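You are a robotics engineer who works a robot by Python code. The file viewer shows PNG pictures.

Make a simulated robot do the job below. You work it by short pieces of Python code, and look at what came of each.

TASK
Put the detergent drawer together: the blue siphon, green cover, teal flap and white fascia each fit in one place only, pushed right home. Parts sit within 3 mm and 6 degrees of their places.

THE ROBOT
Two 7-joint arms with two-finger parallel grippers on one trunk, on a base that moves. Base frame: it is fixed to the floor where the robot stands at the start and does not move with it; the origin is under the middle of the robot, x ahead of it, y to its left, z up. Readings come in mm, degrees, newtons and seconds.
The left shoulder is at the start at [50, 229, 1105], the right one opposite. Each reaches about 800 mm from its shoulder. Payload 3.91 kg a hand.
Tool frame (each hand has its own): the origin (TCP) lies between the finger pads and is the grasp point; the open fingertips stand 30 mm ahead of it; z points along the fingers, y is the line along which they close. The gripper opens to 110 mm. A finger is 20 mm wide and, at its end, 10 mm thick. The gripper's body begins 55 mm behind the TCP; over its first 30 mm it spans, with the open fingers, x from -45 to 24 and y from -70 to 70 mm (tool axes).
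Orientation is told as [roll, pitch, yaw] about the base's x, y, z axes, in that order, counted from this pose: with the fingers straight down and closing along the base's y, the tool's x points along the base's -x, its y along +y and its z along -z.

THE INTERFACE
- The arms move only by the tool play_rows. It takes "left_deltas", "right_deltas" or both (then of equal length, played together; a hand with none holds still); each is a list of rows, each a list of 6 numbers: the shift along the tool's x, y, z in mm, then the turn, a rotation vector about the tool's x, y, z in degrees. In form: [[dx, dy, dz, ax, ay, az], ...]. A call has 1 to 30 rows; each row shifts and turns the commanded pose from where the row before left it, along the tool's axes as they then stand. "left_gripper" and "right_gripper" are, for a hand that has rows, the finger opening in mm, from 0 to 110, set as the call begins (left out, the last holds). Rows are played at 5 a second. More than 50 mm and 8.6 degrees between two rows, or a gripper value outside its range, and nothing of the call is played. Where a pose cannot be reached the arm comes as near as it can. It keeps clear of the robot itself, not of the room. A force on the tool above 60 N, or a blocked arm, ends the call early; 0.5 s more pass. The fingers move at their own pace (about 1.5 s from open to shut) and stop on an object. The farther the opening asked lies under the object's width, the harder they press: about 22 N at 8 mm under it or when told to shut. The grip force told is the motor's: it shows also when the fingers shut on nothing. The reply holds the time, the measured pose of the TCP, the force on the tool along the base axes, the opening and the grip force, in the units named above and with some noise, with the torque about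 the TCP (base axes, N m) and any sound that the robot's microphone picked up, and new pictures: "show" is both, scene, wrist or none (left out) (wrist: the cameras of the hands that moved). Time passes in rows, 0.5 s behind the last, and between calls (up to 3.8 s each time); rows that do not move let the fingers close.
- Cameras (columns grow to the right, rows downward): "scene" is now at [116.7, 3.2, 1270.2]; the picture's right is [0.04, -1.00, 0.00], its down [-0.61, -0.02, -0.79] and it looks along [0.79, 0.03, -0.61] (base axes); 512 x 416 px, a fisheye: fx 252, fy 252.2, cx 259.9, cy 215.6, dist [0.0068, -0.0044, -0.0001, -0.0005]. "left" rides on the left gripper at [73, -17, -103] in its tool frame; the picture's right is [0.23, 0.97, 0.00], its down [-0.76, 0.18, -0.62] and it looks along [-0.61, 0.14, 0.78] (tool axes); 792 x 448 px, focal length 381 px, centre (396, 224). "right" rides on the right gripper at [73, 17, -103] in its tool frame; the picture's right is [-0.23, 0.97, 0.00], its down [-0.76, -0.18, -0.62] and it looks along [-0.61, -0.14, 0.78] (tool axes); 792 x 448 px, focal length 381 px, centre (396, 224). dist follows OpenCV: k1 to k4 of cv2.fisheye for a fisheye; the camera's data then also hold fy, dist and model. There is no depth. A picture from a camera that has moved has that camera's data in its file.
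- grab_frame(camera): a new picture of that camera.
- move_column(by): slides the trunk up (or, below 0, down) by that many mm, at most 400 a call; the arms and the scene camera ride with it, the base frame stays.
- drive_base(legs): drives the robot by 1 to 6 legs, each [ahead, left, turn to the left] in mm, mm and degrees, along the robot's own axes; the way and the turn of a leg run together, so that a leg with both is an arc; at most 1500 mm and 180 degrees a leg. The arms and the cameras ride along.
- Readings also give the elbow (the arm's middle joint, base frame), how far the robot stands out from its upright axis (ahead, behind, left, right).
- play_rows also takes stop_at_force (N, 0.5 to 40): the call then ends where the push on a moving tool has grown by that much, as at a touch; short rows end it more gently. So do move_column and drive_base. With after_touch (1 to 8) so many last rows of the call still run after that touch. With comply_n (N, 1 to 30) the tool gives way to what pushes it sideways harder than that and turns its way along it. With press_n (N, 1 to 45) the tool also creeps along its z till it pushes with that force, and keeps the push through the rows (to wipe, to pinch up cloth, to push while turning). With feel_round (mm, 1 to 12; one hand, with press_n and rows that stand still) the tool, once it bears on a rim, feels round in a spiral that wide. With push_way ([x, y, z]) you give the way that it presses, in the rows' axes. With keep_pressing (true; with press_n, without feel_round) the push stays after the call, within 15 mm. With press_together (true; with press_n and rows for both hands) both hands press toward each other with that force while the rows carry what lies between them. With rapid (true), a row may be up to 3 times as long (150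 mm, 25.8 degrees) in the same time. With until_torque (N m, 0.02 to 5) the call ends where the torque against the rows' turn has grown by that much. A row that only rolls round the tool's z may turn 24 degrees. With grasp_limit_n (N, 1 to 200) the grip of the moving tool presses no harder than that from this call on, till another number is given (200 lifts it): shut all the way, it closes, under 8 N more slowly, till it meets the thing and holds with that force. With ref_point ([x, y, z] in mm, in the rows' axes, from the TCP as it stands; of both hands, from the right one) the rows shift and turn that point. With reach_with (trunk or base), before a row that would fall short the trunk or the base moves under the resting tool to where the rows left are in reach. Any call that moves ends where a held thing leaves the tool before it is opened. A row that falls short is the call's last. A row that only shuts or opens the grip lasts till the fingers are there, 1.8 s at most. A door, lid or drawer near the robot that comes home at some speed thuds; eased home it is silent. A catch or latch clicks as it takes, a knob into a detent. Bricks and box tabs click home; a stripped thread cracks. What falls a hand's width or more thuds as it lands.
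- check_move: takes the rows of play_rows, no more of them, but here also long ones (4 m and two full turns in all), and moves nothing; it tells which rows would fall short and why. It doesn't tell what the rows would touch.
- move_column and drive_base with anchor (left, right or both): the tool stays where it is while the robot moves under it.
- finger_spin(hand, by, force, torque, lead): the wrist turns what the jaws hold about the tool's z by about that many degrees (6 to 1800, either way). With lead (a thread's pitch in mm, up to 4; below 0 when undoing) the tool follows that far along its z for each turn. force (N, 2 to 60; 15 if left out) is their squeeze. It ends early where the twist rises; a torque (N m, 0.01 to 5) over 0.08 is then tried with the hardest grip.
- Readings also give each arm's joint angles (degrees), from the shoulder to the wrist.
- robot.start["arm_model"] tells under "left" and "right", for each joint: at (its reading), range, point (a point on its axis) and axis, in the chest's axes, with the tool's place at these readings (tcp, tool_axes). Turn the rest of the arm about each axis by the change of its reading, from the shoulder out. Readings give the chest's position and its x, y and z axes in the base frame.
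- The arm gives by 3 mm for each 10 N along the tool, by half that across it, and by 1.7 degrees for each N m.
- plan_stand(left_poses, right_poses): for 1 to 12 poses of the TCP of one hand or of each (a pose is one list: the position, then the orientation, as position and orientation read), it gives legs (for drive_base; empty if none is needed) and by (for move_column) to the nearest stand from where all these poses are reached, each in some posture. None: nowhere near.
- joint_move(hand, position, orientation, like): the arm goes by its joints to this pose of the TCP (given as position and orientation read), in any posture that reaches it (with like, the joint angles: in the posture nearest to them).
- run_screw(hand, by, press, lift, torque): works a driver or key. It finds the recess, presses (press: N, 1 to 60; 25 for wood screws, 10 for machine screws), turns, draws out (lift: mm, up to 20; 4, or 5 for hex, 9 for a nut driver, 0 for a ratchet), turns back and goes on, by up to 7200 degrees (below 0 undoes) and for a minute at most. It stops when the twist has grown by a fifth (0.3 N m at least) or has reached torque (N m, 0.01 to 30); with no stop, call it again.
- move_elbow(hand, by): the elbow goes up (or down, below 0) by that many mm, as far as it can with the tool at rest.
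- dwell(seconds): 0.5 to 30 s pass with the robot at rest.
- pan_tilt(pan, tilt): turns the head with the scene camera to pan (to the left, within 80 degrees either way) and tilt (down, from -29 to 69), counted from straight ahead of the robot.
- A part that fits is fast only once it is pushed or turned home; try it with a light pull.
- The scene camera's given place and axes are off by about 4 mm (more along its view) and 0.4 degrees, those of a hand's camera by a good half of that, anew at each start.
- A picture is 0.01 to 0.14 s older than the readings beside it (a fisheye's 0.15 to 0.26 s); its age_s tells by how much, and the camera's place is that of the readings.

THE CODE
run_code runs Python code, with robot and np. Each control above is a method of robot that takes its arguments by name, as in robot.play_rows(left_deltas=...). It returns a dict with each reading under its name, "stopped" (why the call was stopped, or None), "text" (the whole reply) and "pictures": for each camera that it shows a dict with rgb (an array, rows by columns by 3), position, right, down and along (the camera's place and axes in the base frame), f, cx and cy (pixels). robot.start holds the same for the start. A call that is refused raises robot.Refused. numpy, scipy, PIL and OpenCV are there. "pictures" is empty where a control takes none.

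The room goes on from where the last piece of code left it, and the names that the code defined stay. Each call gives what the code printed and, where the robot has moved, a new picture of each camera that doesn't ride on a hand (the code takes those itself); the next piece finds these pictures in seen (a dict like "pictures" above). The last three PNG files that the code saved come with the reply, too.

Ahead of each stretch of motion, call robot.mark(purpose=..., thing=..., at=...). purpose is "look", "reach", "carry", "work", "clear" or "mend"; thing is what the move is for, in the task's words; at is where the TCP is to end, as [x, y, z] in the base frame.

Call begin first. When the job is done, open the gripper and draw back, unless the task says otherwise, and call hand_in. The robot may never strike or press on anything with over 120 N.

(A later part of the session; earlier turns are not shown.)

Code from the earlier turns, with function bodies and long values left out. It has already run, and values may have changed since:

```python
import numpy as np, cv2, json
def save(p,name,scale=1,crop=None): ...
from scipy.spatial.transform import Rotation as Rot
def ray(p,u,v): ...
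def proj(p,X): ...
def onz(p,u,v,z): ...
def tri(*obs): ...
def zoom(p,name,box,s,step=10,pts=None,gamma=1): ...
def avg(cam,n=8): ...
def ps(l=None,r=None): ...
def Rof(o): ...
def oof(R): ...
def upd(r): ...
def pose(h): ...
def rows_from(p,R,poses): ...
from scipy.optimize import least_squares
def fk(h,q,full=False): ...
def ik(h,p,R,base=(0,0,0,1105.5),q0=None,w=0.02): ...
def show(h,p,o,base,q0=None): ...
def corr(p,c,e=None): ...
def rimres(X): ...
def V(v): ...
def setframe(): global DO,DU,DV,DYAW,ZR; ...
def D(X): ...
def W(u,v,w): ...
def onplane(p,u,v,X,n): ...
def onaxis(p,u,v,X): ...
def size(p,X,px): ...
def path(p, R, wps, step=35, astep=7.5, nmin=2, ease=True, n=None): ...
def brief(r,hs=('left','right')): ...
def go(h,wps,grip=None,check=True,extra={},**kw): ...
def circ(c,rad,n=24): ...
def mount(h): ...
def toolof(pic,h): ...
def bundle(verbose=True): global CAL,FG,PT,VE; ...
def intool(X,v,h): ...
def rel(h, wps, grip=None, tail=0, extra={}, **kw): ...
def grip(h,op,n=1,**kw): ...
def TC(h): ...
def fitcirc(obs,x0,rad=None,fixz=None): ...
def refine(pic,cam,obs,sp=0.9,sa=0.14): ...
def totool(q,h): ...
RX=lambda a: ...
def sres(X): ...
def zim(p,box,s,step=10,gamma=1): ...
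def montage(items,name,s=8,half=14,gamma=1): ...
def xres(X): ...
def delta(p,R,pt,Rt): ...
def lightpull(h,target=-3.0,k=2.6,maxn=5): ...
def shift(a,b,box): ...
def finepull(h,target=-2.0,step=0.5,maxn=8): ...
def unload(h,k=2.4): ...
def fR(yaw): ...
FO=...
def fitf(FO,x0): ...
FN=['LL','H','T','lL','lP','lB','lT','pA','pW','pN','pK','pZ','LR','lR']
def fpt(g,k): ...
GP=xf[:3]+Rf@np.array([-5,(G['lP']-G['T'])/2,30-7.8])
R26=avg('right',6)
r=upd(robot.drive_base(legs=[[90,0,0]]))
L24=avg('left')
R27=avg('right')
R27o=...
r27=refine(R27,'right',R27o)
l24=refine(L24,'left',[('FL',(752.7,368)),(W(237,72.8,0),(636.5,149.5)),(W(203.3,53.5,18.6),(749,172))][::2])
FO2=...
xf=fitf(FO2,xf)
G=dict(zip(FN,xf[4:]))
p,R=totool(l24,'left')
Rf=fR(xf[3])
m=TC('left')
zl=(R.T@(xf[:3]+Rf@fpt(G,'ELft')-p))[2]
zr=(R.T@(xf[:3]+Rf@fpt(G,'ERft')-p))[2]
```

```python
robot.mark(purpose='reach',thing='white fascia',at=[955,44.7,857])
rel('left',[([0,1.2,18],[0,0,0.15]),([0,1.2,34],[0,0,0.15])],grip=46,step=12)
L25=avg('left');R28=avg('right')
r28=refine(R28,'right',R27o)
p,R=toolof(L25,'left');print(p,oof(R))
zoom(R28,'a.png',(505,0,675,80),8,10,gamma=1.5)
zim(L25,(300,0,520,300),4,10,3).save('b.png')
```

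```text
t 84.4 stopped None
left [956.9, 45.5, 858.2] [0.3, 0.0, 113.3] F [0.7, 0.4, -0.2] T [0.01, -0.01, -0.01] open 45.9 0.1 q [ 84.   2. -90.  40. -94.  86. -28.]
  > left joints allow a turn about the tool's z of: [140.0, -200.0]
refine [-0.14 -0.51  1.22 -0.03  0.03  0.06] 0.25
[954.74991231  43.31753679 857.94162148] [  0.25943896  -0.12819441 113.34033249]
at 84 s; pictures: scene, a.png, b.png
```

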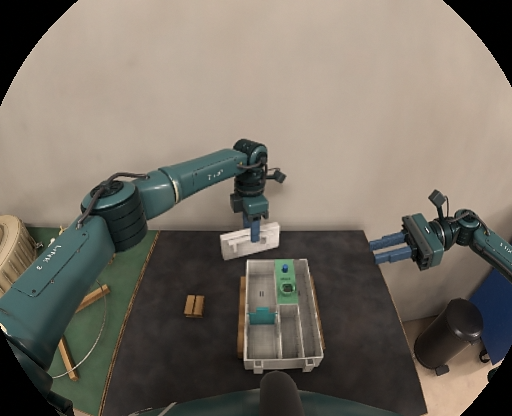

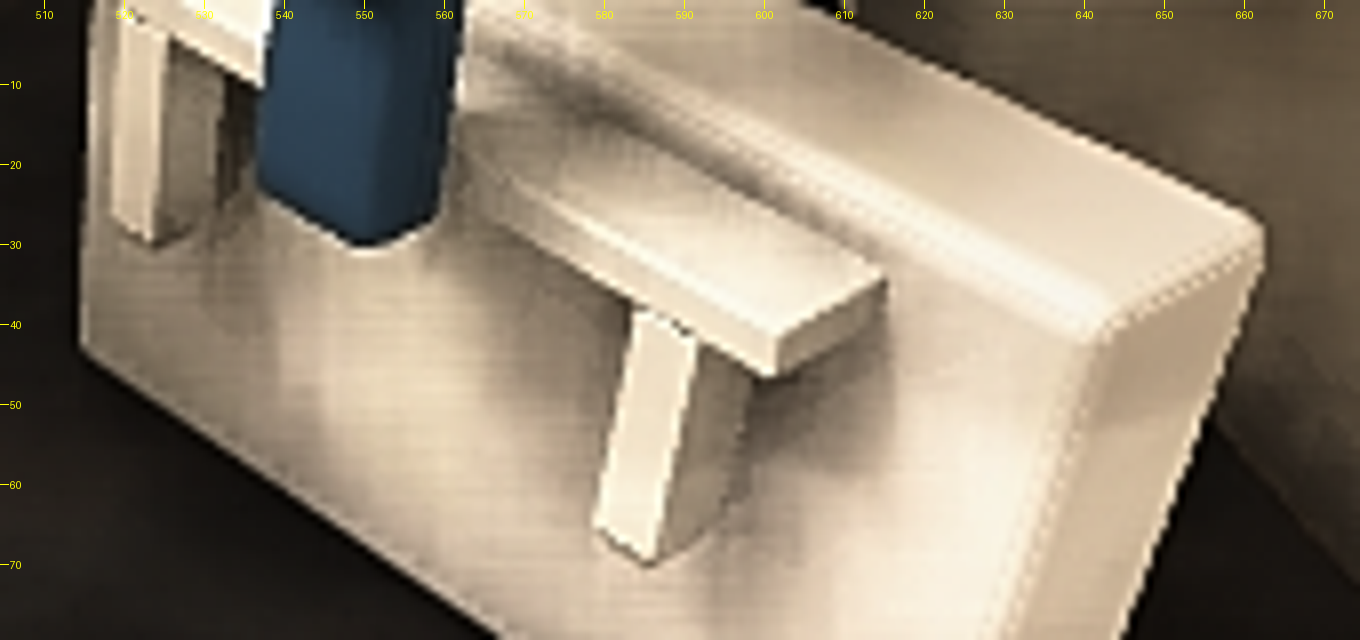

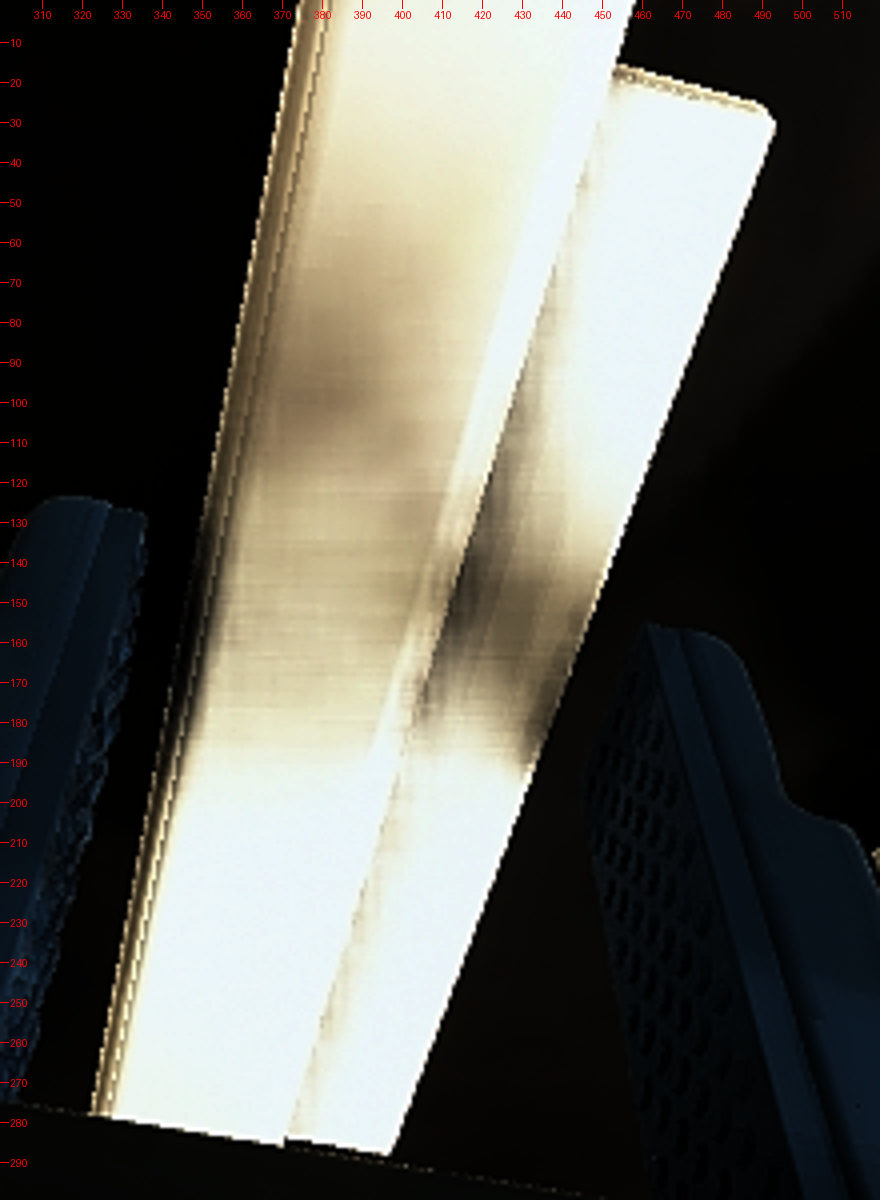

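```python
zl=29.6
e1=onz(m,396.5,288,25);e2=onz(m,493.3,31.3,25);e3=onz(m,322.5,277,23);e4=onz(m,373.3,0,23);print(e1,e2,e3,e4)
ye=(e1[1]+e2[1])/2;gap=22.95+0.94-ye;nv=Rf[:,1]
X=onplane(r28,559,26.3,xf[:3]+nv*(G['lP']+gap),nv);print('gap',gap,'tip',Rf.T@(X-xf[:3]))
for uv in[(601,46.7),(537,10),(583.5,37),(601.5,42),(572,24.5)]: print(Rf.T@(onplane(r28,*uv,xf[:3]+nv*G['lP'],nv)-xf[:3]))
```

```text
[-64.60644078  16.54259212  25.        ] [53.88732345 18.19980196 25.        ] [-63.07188099 -19.63220953  23.        ] [ 53.8523126  -18.75410352  23.        ]
gap 6.518802963847779 tip [-16.29727807  21.10391715  -5.42508509]
[-59.88291192  14.58511418  -8.31195572]
[21.60073901 14.58511418 -7.70699973]
[-39.7923779   14.58511418  -8.44111736]
[-59.25500207  14.58511418  -4.34763884]
[-24.59668135  14.58511418  -3.36069705]
at 84 s; pictures: none, as the robot has not moved
```

```python
r=upd(robot.play_rows(left_deltas=[[0,-0.9,1.9,0,0,0.2],[0.]*6],left_gripper=42))
r=upd(robot.play_rows(left_deltas=[[0.]*6]*2,left_gripper=0));brief(r,['left'])
L26=avg('left');R29=avg('right')
zoom(R29,'a.png',(505,0,675,80),8,10,gamma=1.5)
zim(L26,(300,0,520,300),4,10,2).save('b.png')
print('fascia shift in right cam',shift(R28,R29,(600,15,675,125)))
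```

```text
t 85.8 stopped None
left [956.8, 45.2, 856.2] [0.0, 0.2, 113.0] F [-0.8, -0.3, -0.1] T [0.02, 0.01, 0.01] open 36.2 22.6 q [ 84.   2. -90.  40. -94.  85. -28.]
  > left joints allow a turn about the tool's z of: [140.0, -200.0]
fascia shift in right cam [ 0.81 -0.54]
at 86 s; pictures: scene, a.png, b.png
```

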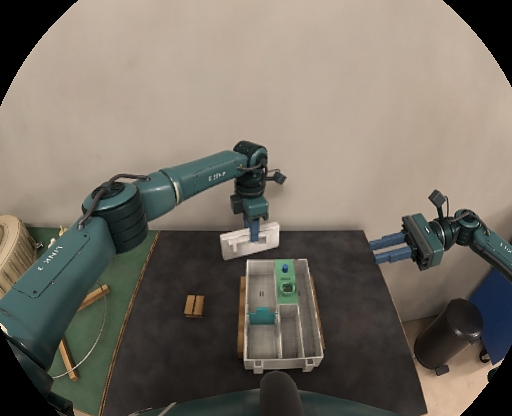

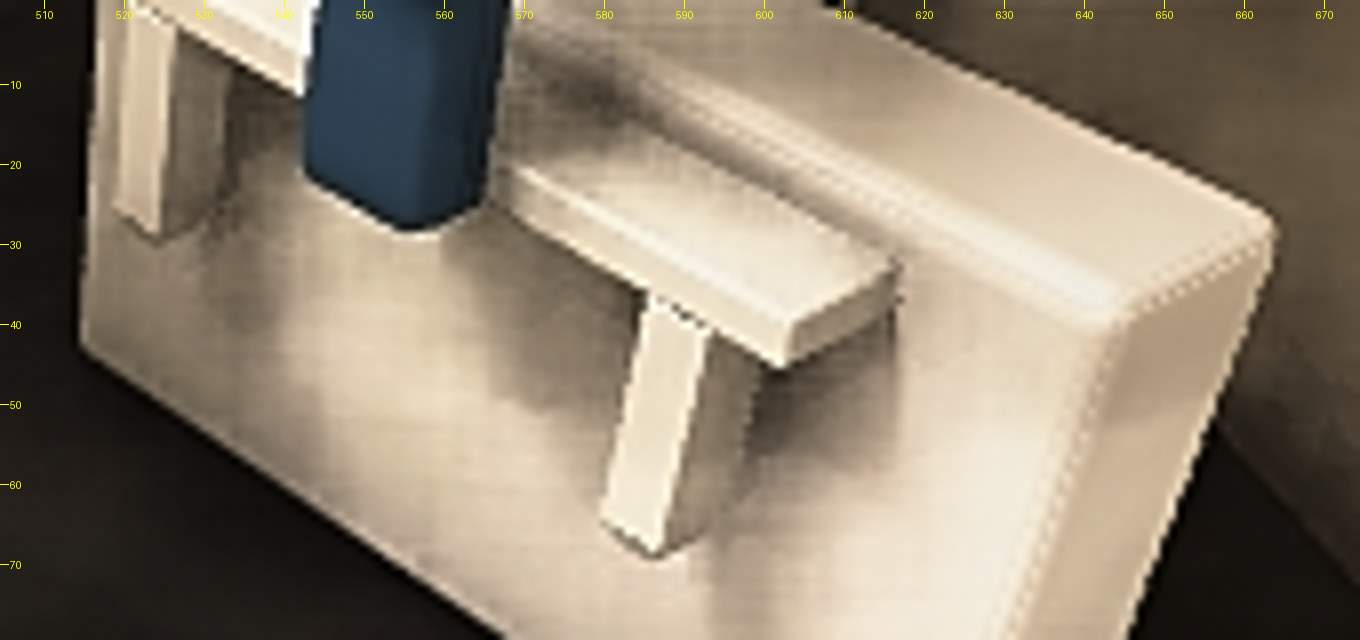

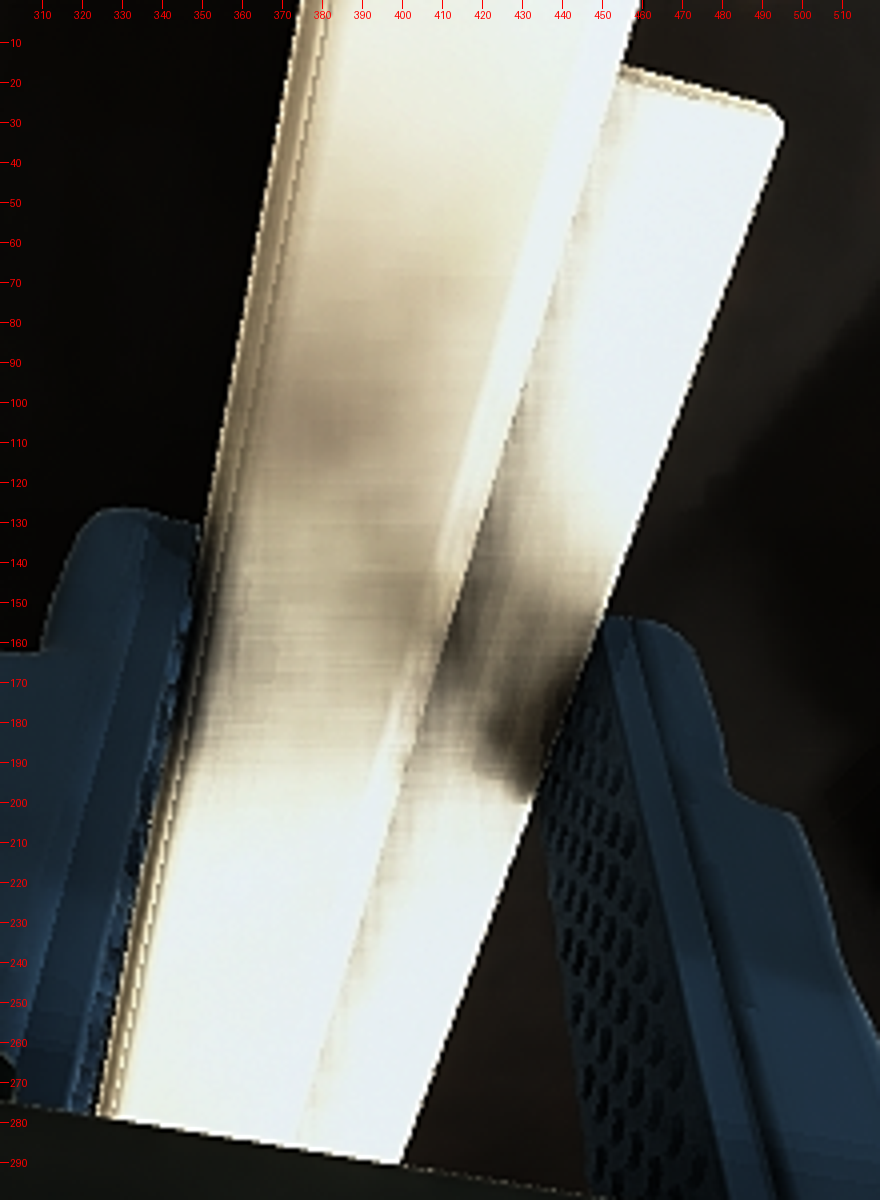

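```python
PH=W(-20.5,73.4,103)
robot.mark(purpose='carry',thing='white fascia',at=W(-20.5,73.4,30).round(1).tolist())
p,R=pose('left')
go('left',[(p+[-1,0,15],R),(p+[-10,2,55],[0,0,112])],step=14)
L27=avg('left',4);R30=avg('right',4)
zim(L27,(300,0,520,300),4,10,2).save('b.png');save(R30,'a.png',1.6)
```

```text
t 87.5 stopped None
left [947.6, 47.2, 910.0] [0.2, 0.0, 112.0] F [0.2, 0.7, -0.7] T [0.0, 0.01, 0.0] open 36.2 21.7 q [ 89.   5. -88.  48. -92.  91. -25.]
  > left joints allow a turn about the tool's z of: [140.0, -190.0]
at 88 s; pictures: scene, b.png, a.png
```

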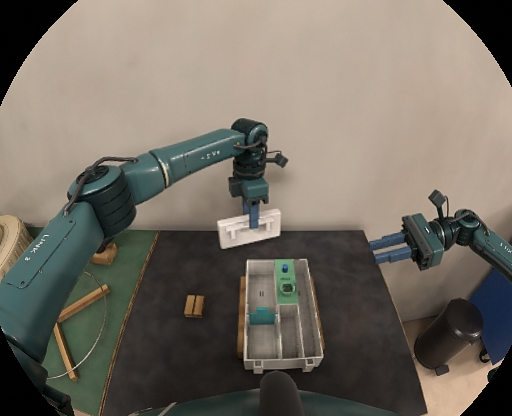

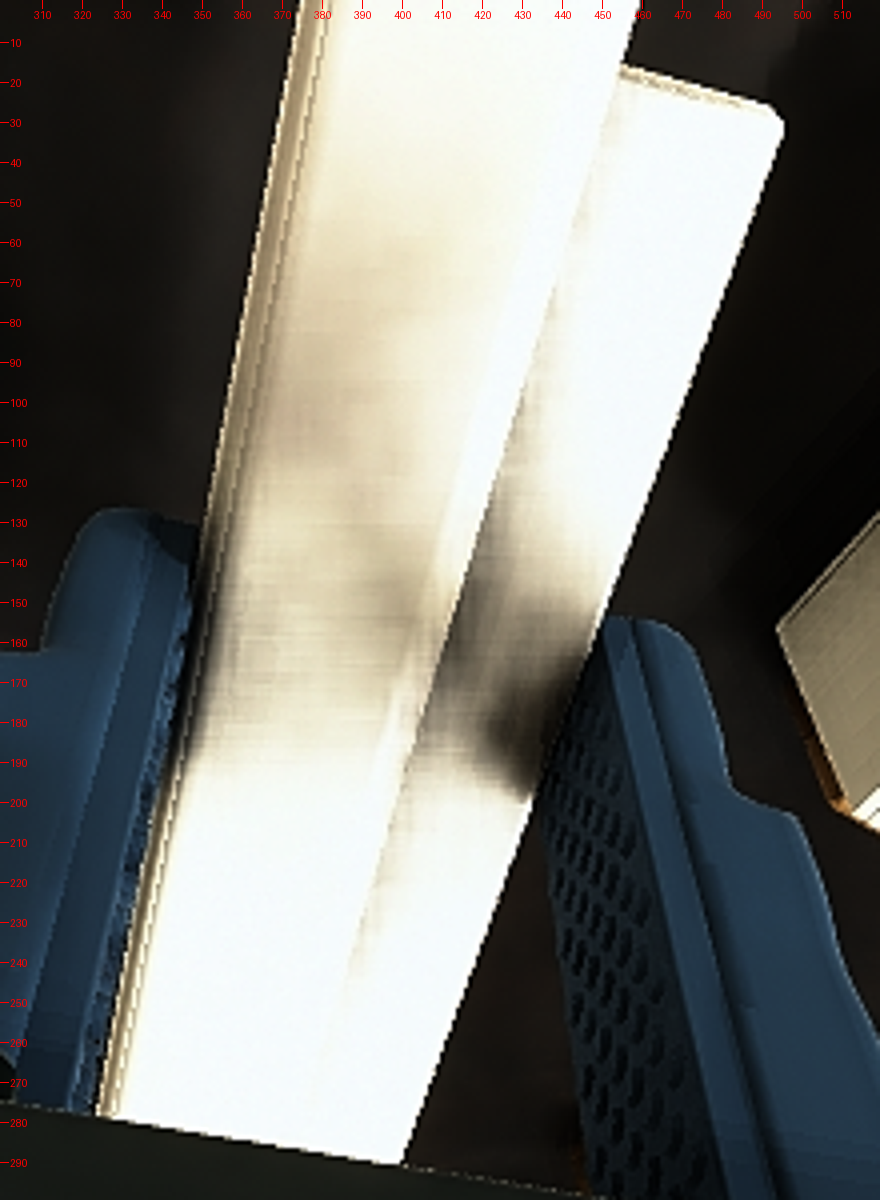

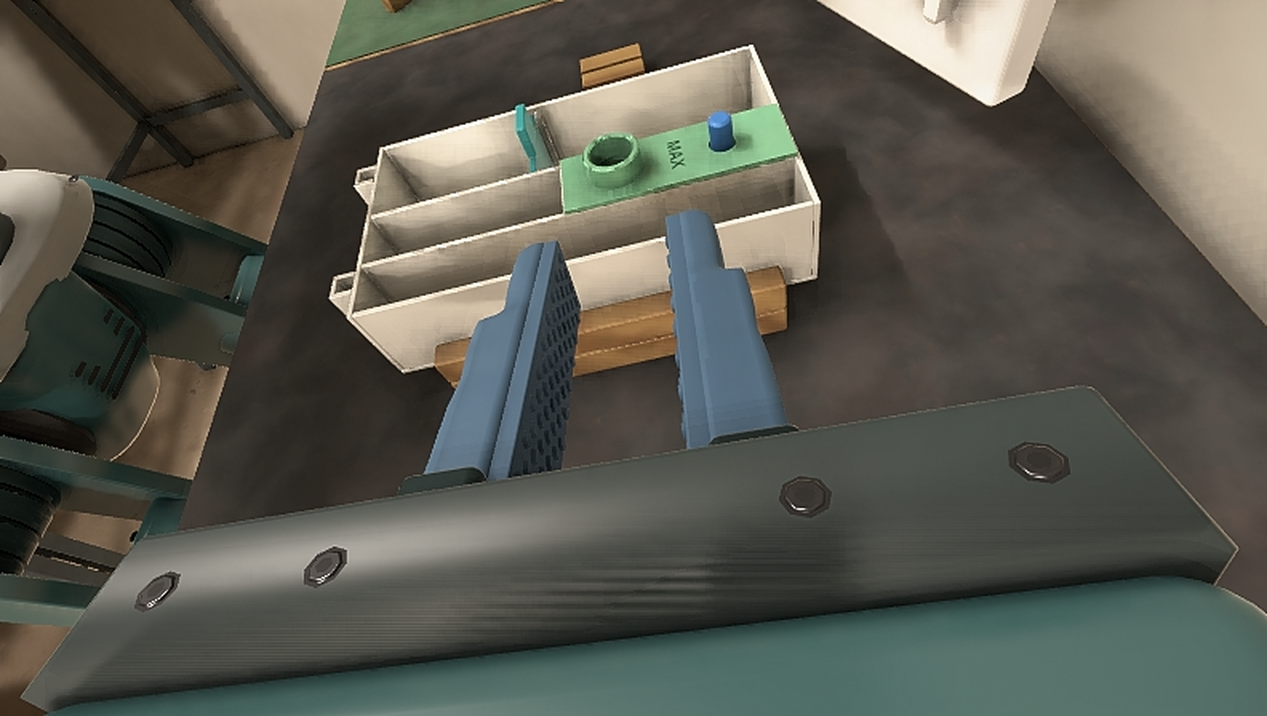

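```python
PH=W(-21.5,73.4,103)
wps=[([918,55,962],[0,0,98]),([850,65,975],[0,0,60]),([755,55,975],[0,0,8]),([660,12,968],[0,0,-48]),(PH,[0,0,DYAW-90])]
p,R=pose('left')
rows=path(p,R,[(a,Rof(b)) for a,b in wps],step=28,astep=7.6);print(len(rows))
r=go('left',wps,step=28,astep=7.6)
L28=avg('left');R31=avg('right');save(L28,'a.png',1.6);save(R31,'b.png',1.6)
```

```text
29
t 93.8 stopped None
left [603.4, -29.3, 938.1] [0.1, 0.4, -87.4] F [-0.1, 0.2, -0.5] T [0.03, 0.02, 0.02] open 36.2 22.3 q [  88.    7.  -84.  123.  -89.   96. -152.]
  > left joints allow a turn about the tool's z of: [20.0, -320.0]
at 94 s; pictures: scene, a.png, b.png
```

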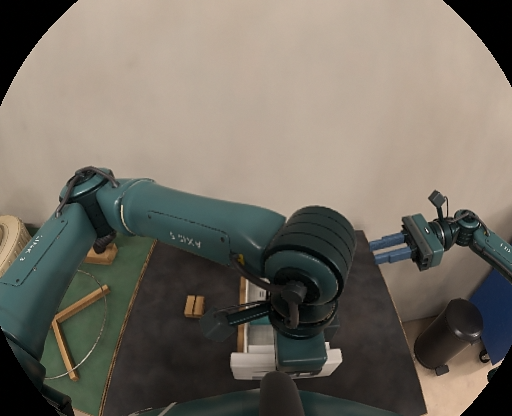

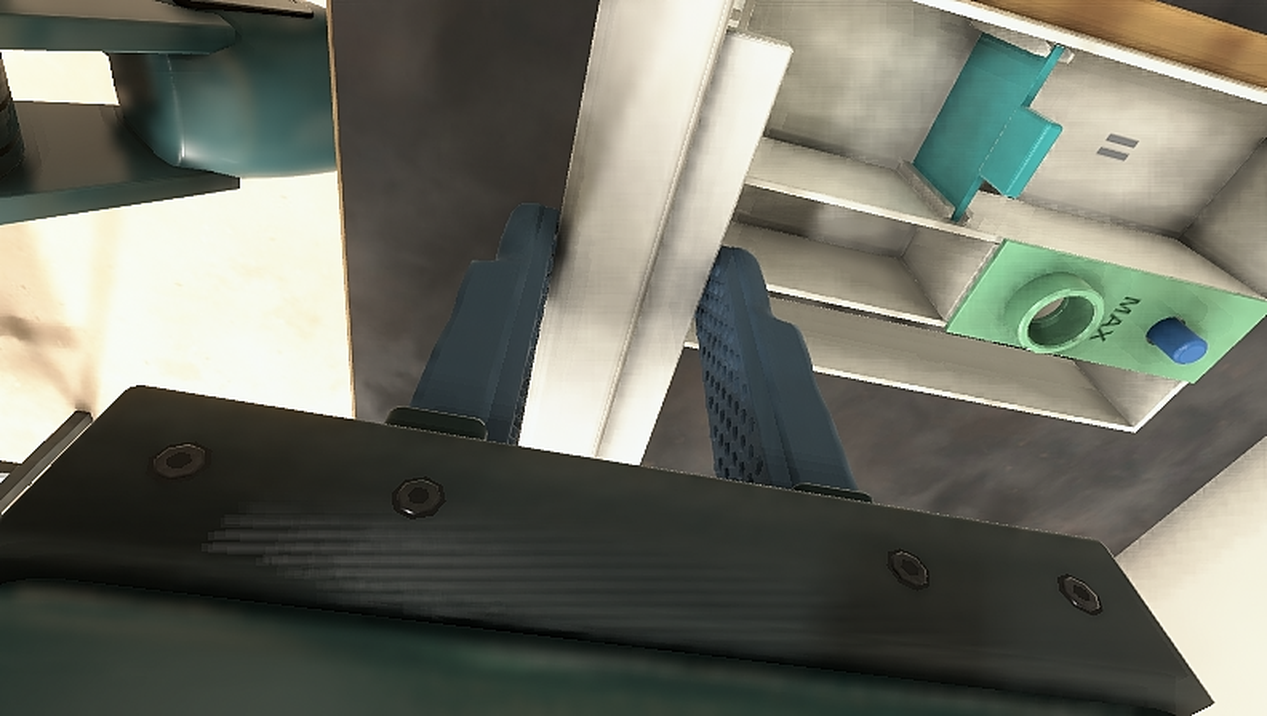

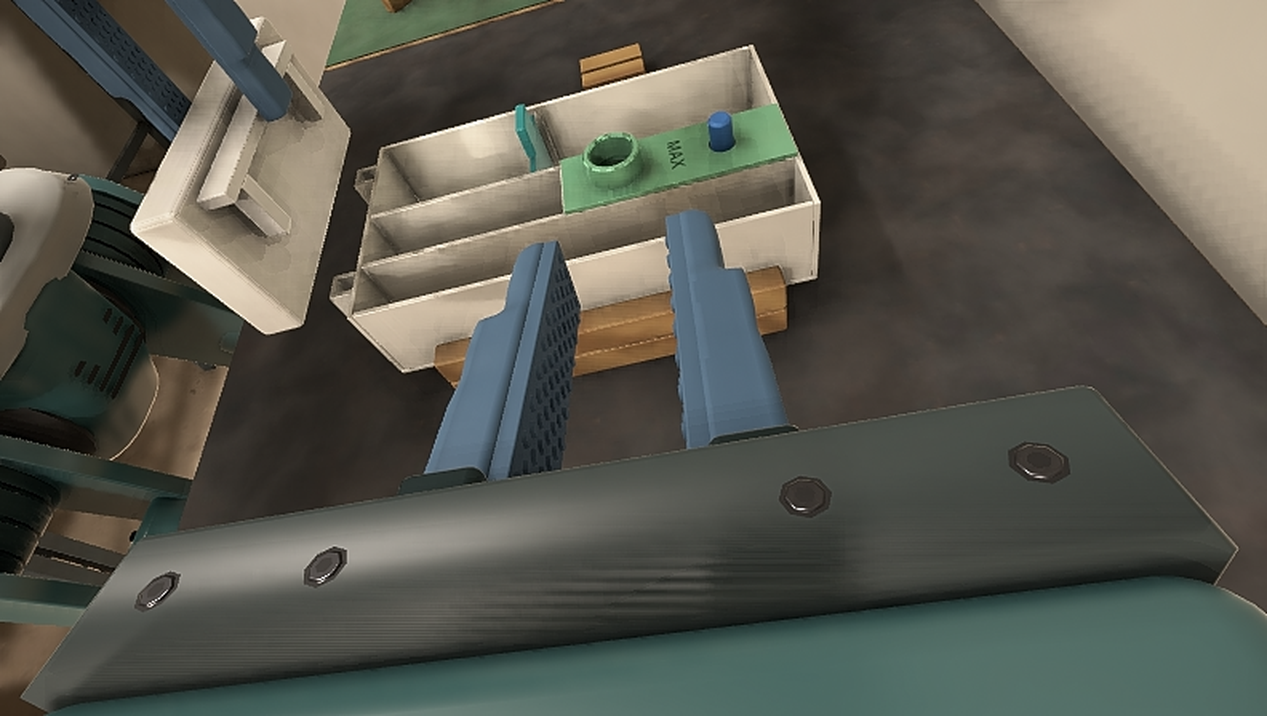

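```python
zim(R31,(70,0,260,220),6,10,1.3).save('a.png')
zim(L28,(420,0,520,60),12,5,2.5).save('b.png')
montage([(L28,(708,268)),(L28,(592,207)),(L28,(627,150)),(L28,(746,239)),(L28,(431,214)),(L28,(400,289)),(L28,(324,277)),(L28,(374,5))],'c.png',12,14,2)
```

```text
at 94 s; pictures: a.png, b.png, c.png
```

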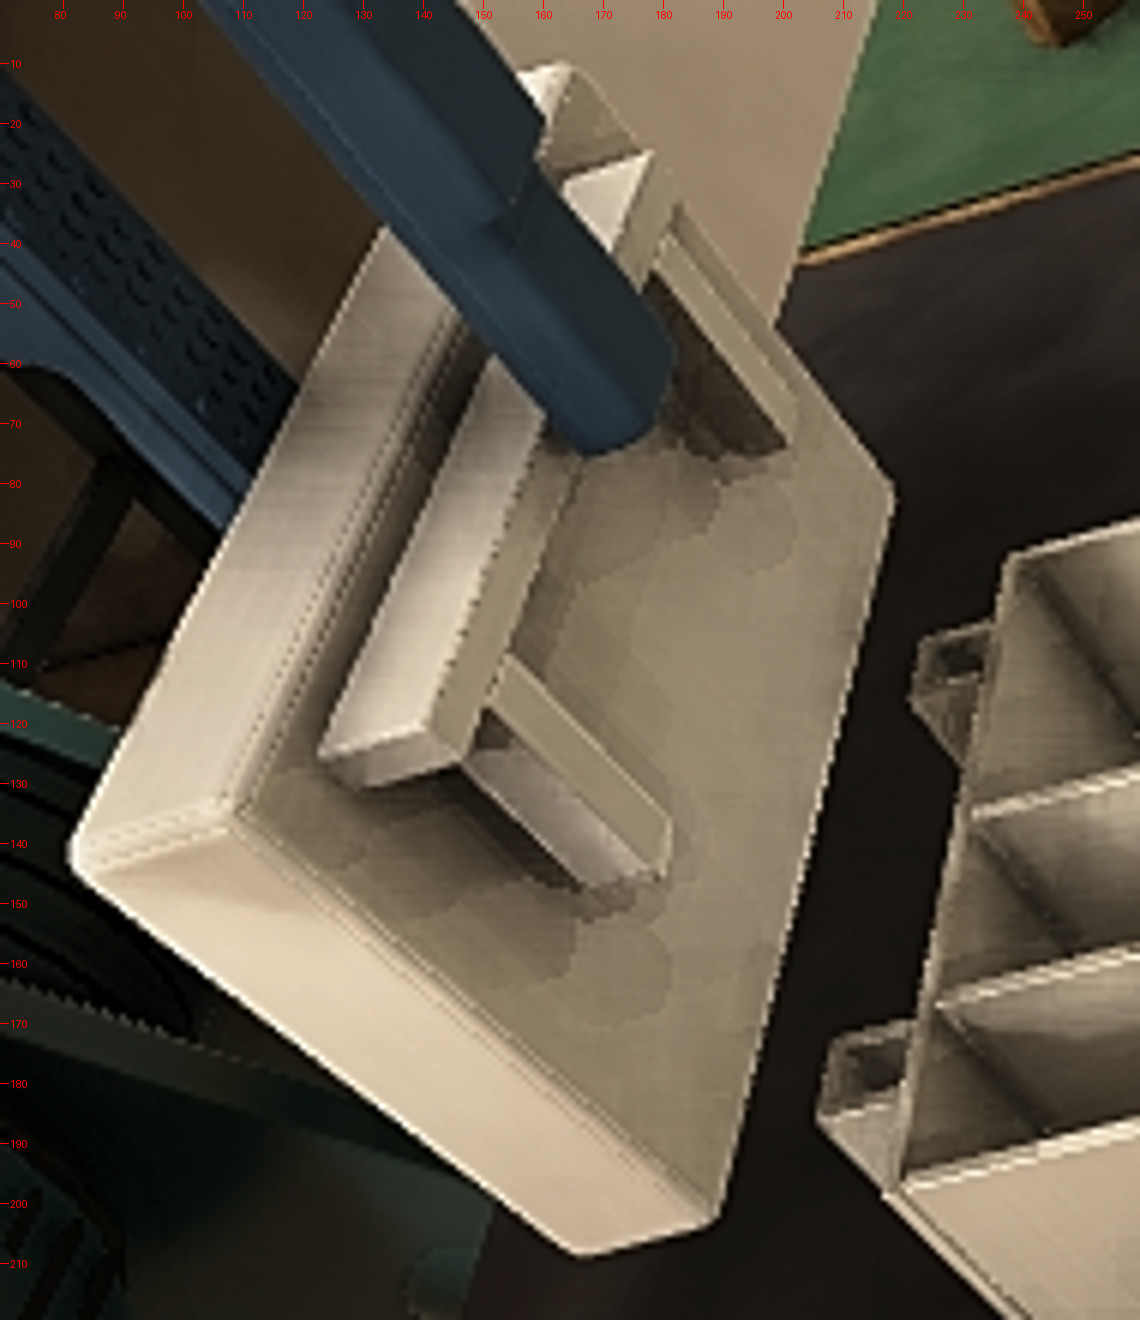

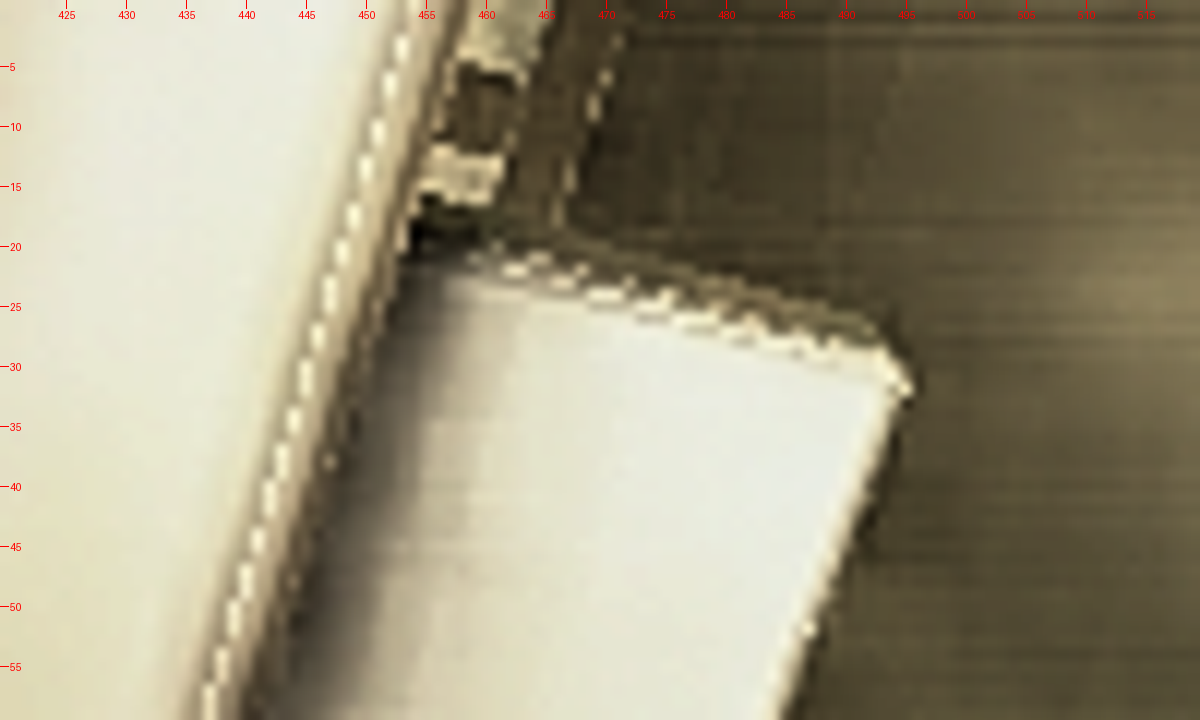

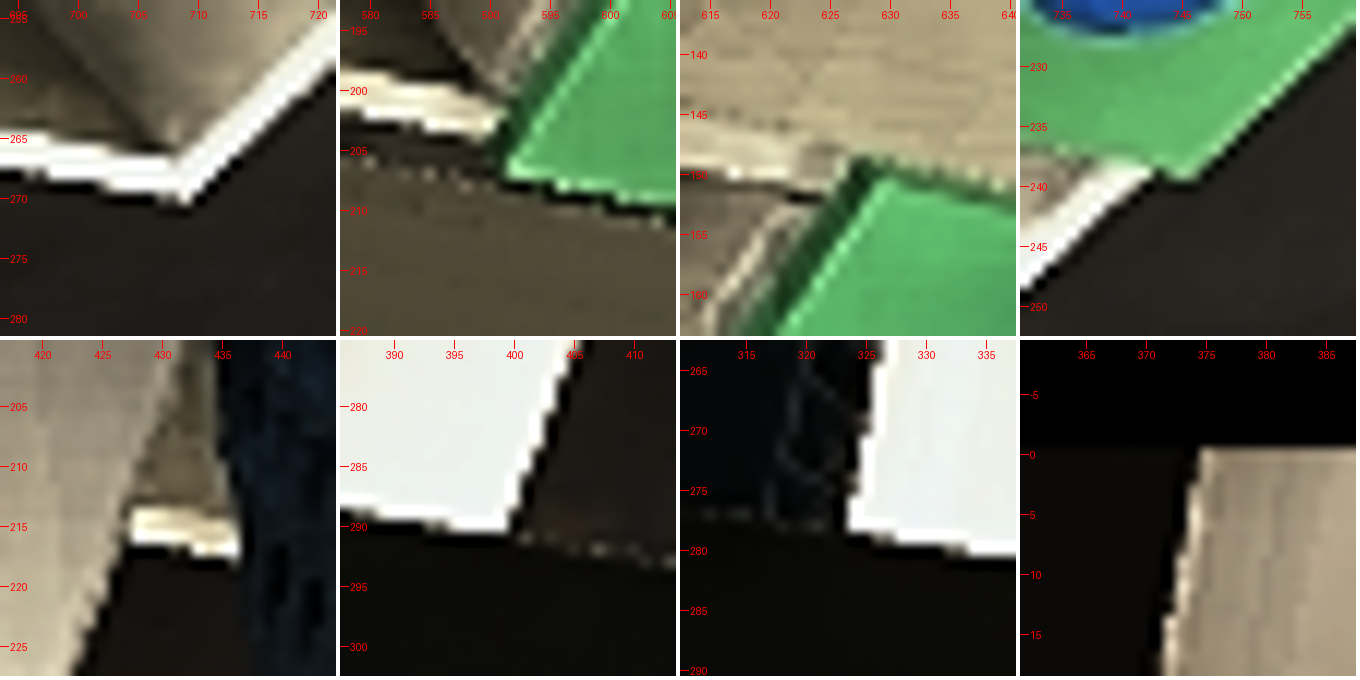

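```python
def refine2(pic,cam,obs,lines,sp=0.9,sa=0.14):
    X=np.array([PT[k] if isinstance(k,str) else k for k,uv in obs]);U=np.array([uv for k,uv in obs])
    def f(e):
        q=corr(pic,CAL[cam],e);r=list((proj(q,X)-U).ravel()/0.5)
        for uv,ax,val in lines:
            Y=onz(q,*uv,ZR)-DO;r.append(([Y@DU,Y@DV][ax]-val)/0.3)
        return np.r_[r,e[:3]/sp,e[3:]/sa]
    s=least_squares(f,np.zeros(6));print('refine',s.x.round(2),s.fun[:-6].round(1));return corr(pic,CAL[cam],s.x)
r31=refine(R31,'right',[('FL',(237.9,92.7)),('F2',(229.7,136.3)),('F1',(223.8,166.8)),('FR',(217.9,197.5)),('BL',(469.1,28.7)),('BR',(510.4,126))])
l28=refine2(L28,'left',[('BR',(708.7,268.3)),(W(117.1,32.6,2.4),(591.3,207.2)),(W(117.1,74.2,2.4),(629,150.3)),(W(237.3,32.6,2.4),(745.7,239.3))],[((432,215.3),1,0),((466,9),0,0),((458,14),1,119.8)])
oR31=dict(PLti=(108,134),PLto=(80.5,142),PLbi=(189.5,202.5),PLbo=(166.5,209.5),ELft=(140.5,120.3),ELfb=(146.3,126.3),ELbt=(122.5,125),GLro=(150,117.5),GLri=(154,108),GLto=(179.5,145.5),GLti=(181.3,136),GLtk=(166,148.5),ERft=(177.7,24.5),PRti=(164.5,9.5),PRbi=(219,81),GRri=(177.7,45),GRro=(181,38),GRti=(200.7,73.7),GRto=(202,67))
def linedist(cam,A,B,uv):
    a,b=proj(cam,[A,B]);d=(b-a)/np.linalg.norm(b-a);e=np.array(uv)-a;return d[0]*e[1]-d[1]*e[0]
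def fitheld(rc,oR,lc,x0):
    def mk(x): return x[:3],Rot.from_rotvec([x[3],x[4],0],degrees=True).as_matrix()@fR(x[5])
    def f(x,rep=False):
        o,Q=mk(x);P_=lambda k:o+Q@fpt(G,k)
        e=proj(rc,[P_(k) for k in oR])-np.array(list(oR.values()));r=list((e*np.array([[.5] if k[0]=='P' else [1] for k in oR])).ravel())
        r2=list(proj(lc,P_('ERft'))[0]-[495.3,31.5])+[linedist(lc,P_('ERft'),P_('ELft'),(399.7,290))]
        if rep: print([(k,ee.round(1).tolist()) for k,ee in zip(oR,e) if np.abs(ee).max()>1],np.round(r2,1))
        return np.r_[r,r2]
    s=least_squares(f,np.array(x0,float),loss='soft_l1');f(s.x,True);return s.x,mk(s.x)
xh,(fo,fQ)=fitheld(r31,oR31,l28,[*W(-18,68.4,82),0,0,DYAW-90]);print(xh.round(2),DYAW-90)
def pegs(fo,fQ):
    pc=(G['pN']+G['pK'])/2
    for nm,s in[('right',1),('left',-1)]: print(nm,'peg tip',D(fo+fQ@[s*G['pA'],pc,-G['pZ']]),'root',D(fo+fQ@[s*G['pA'],pc,-G['lB']]),'panel foot',D(fo+fQ@[s*G['pA'],0,-G['H']]))
pegs(fo,fQ)
p,R=totool(l28,'left');print(p,oof(R),'fascia in tool',(R.T@(fo-p)).round(1),(R.T@fQ).round(3))
print('sockets seen from right',[D(onz(r31,*uv,ZR)).tolist() for uv in[(206.3,185.7),(209,173.3),(221.3,116),(223,106)]])
```

```text
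refine [-0.11 -0.47  1.17 -0.03  0.02  0.06] 0.25
refine [-0.31 -0.47 -0.66  0.02 -0.29 -0.02] [ 0.8  0.5 -1.4 -0.8 -1.   0.9 -0.4 -1.4  2.2 -1.7 -3.1]
[('PLti', [2.1, 3.0]), ('PLto', [0.9, 3.5]), ('PLbo', [-1.6, -0.0]), ('ELbt', [-0.4, 1.7]), ('GLro', [0.1, -1.2]), ('GLto', [-1.3, -1.4]), ('GLtk', [0.5, -1.0]), ('ERft', [1.9, 1.7]), ('PRti', [2.9, 2.4]), ('PRbi', [0.4, 1.2]), ('GRri', [0.6, -1.1]), ('GRti', [-0.5, -1.4])] [-0.5  0.2  0.1]
[ 6.0693e+02 -3.3700e+01  9.1675e+02  1.1000e-01 -1.4200e+00 -8.7790e+01] -87.35492938377584
right peg tip [-10.4  22.4  45.5] root [-11.1  22.3  72.8] panel foot [-18.8  22.5   7.9]
left peg tip [ -9.7 112.4  45.6] root [-10.4 112.4  72.9] panel foot [-18.1 112.5   8. ]
[602.80006993 -28.57942354 938.18392423] [-2.38703491e-02  4.27735336e-01 -8.75714290e+01] fascia in tool [-5.4  3.9 21.4] [[-1.    -0.004  0.007]
 [-0.004  1.    -0.025]
 [-0.006 -0.025 -1.   ]]
sockets seen from right [[-13.4, 16.5, 0.0], [-13.4, 30.6, 0.0], [-13.8, 106.2, 0.0], [-14.4, 121.7, 0.0]]
at 94 s; pictures: none, as the robot has not moved
```

```python
def fascia_delta(fo,fQ,p,R,u,v,w):
    pc=(G['pN']+G['pK'])/2;Qt=fR(DYAW-90);ot=W(u,v,w)-Qt@np.array([0,pc,-G['pZ']])
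    dR=Qt@fQ.T;Rt=dR@R;pt=ot+dR@(p-fo);return delta(p,R,pt,Rt),pt
d,pt=fascia_delta(fo,fQ,p,R,-8,68.4,8);print(d,pt)
robot.mark(purpose='carry',thing='white fascia',at=(pt+[1.3,0,-35]).round(1).tolist())
rel('left',[(d[0]*[0.5,0.4,0.4],d[1]*0.9),d],step=9,extra=dict(stop_at_force=6))
L29=avg('left');R32=avg('right')
zim(R32,(110,30,260,240),6,10,1.1).save('a.png')
zim(L29,(420,0,520,60),12,5,2.5).save('b.png')
save(L29,'c.png',1.6)
```

```text
(array([ 0.70217571,  3.46652669, 37.24302842]), array([ 1.42594938, -0.05828311, -0.42816146])) [606.20644586 -27.45387322 900.94573465]
t 95.9 stopped None
left [607.3, -26.9, 900.7] [-1.2, 0.4, -87.2] F [-0.6, -0.7, -1.1] T [0.02, -0.01, 0.03] open 36.2 21.8 q [  84.    9.  -89.  122.  -94.   93. -154.]
  > left joints allow a turn about the tool's z of: [10.0, -330.0]
at 96 s; pictures: scene, a.png, b.png, c.png
```

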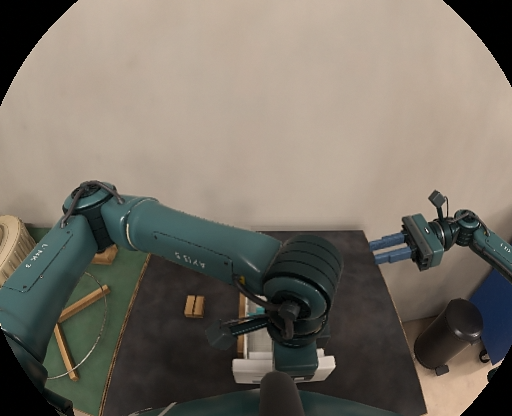

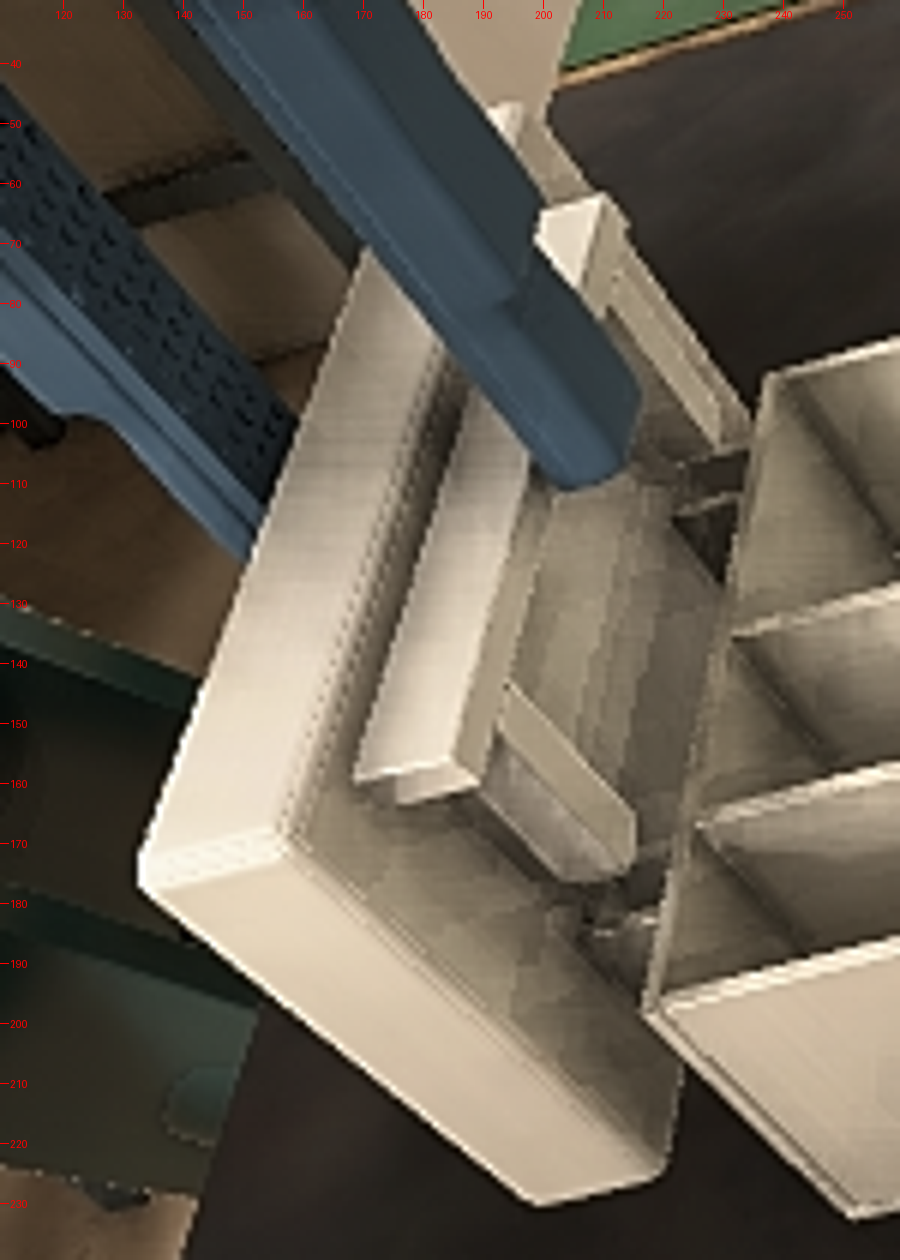

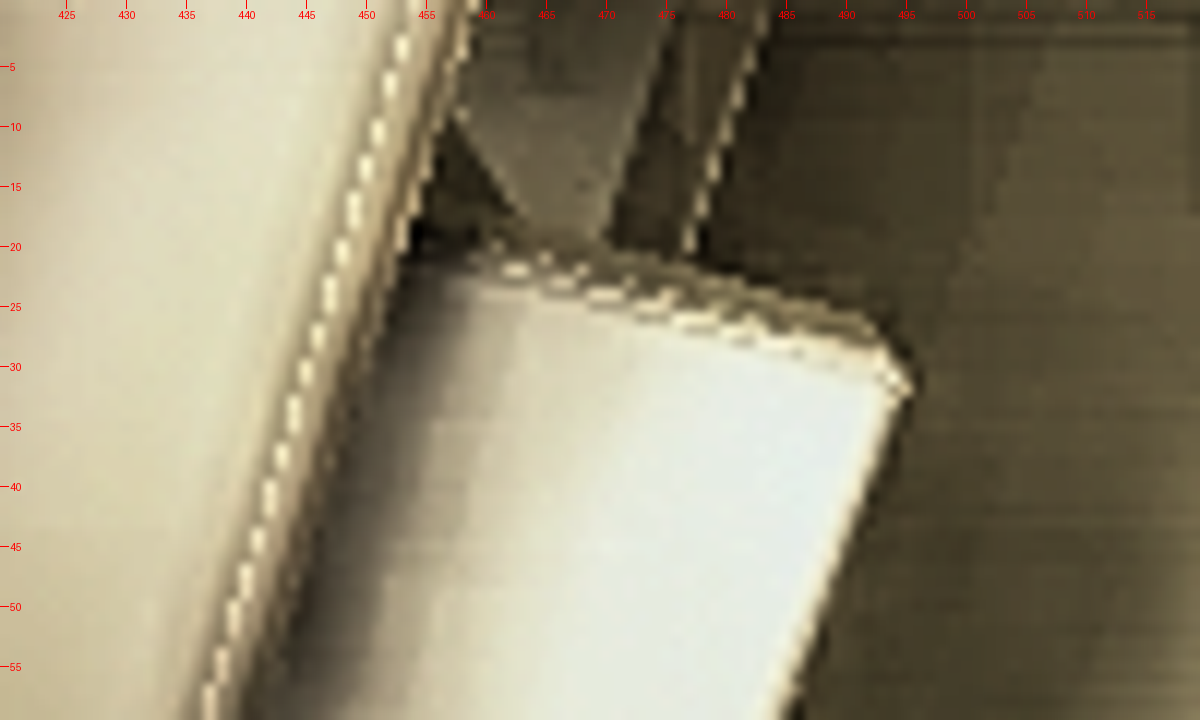

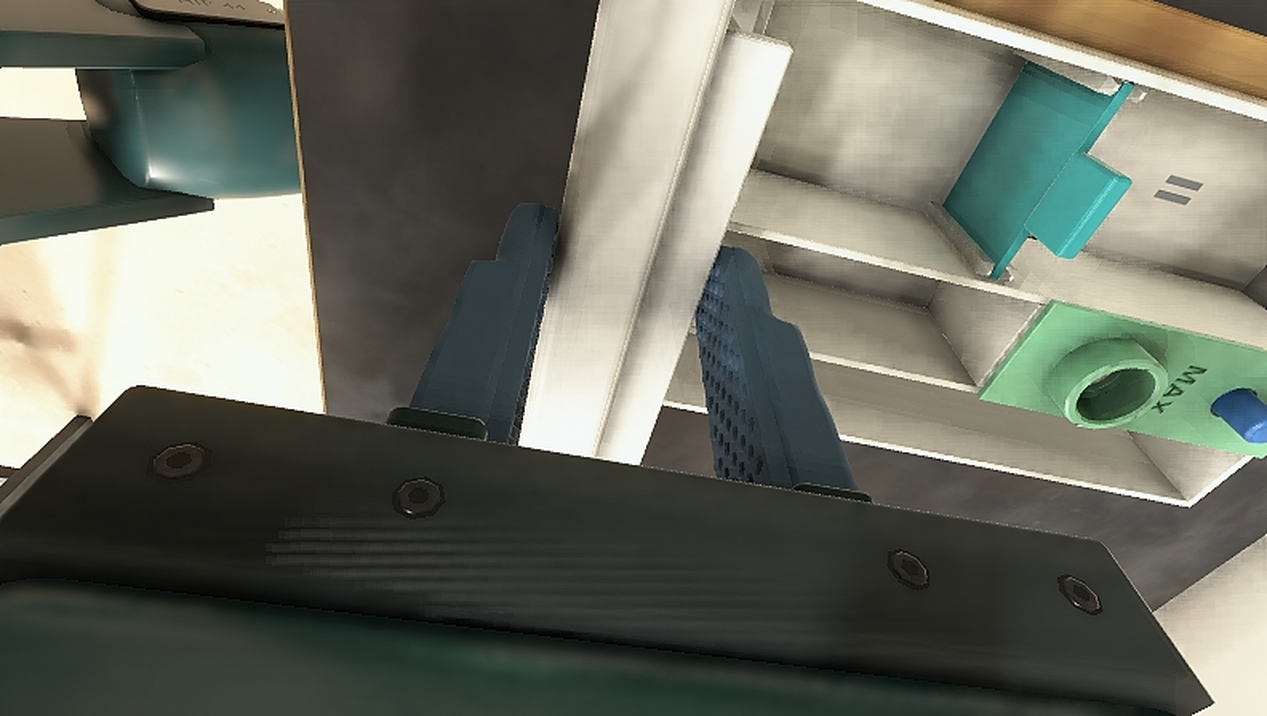

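```python
montage([(L29,(743,314)),(L29,(611,249)),(L29,(655,188)),(L29,(422,253)),(L29,(560,7)),(L29,(785,69)),(L29,(460,142)),(L29,(433,205))],'c.png',12,14,2)
zim(R32,(160,130,235,200),14,5,0.8).save('a.png')
zim(R32,(190,50,250,125),14,5,0.8).save('b.png')
```

```text
at 96 s; pictures: c.png, a.png, b.png
```

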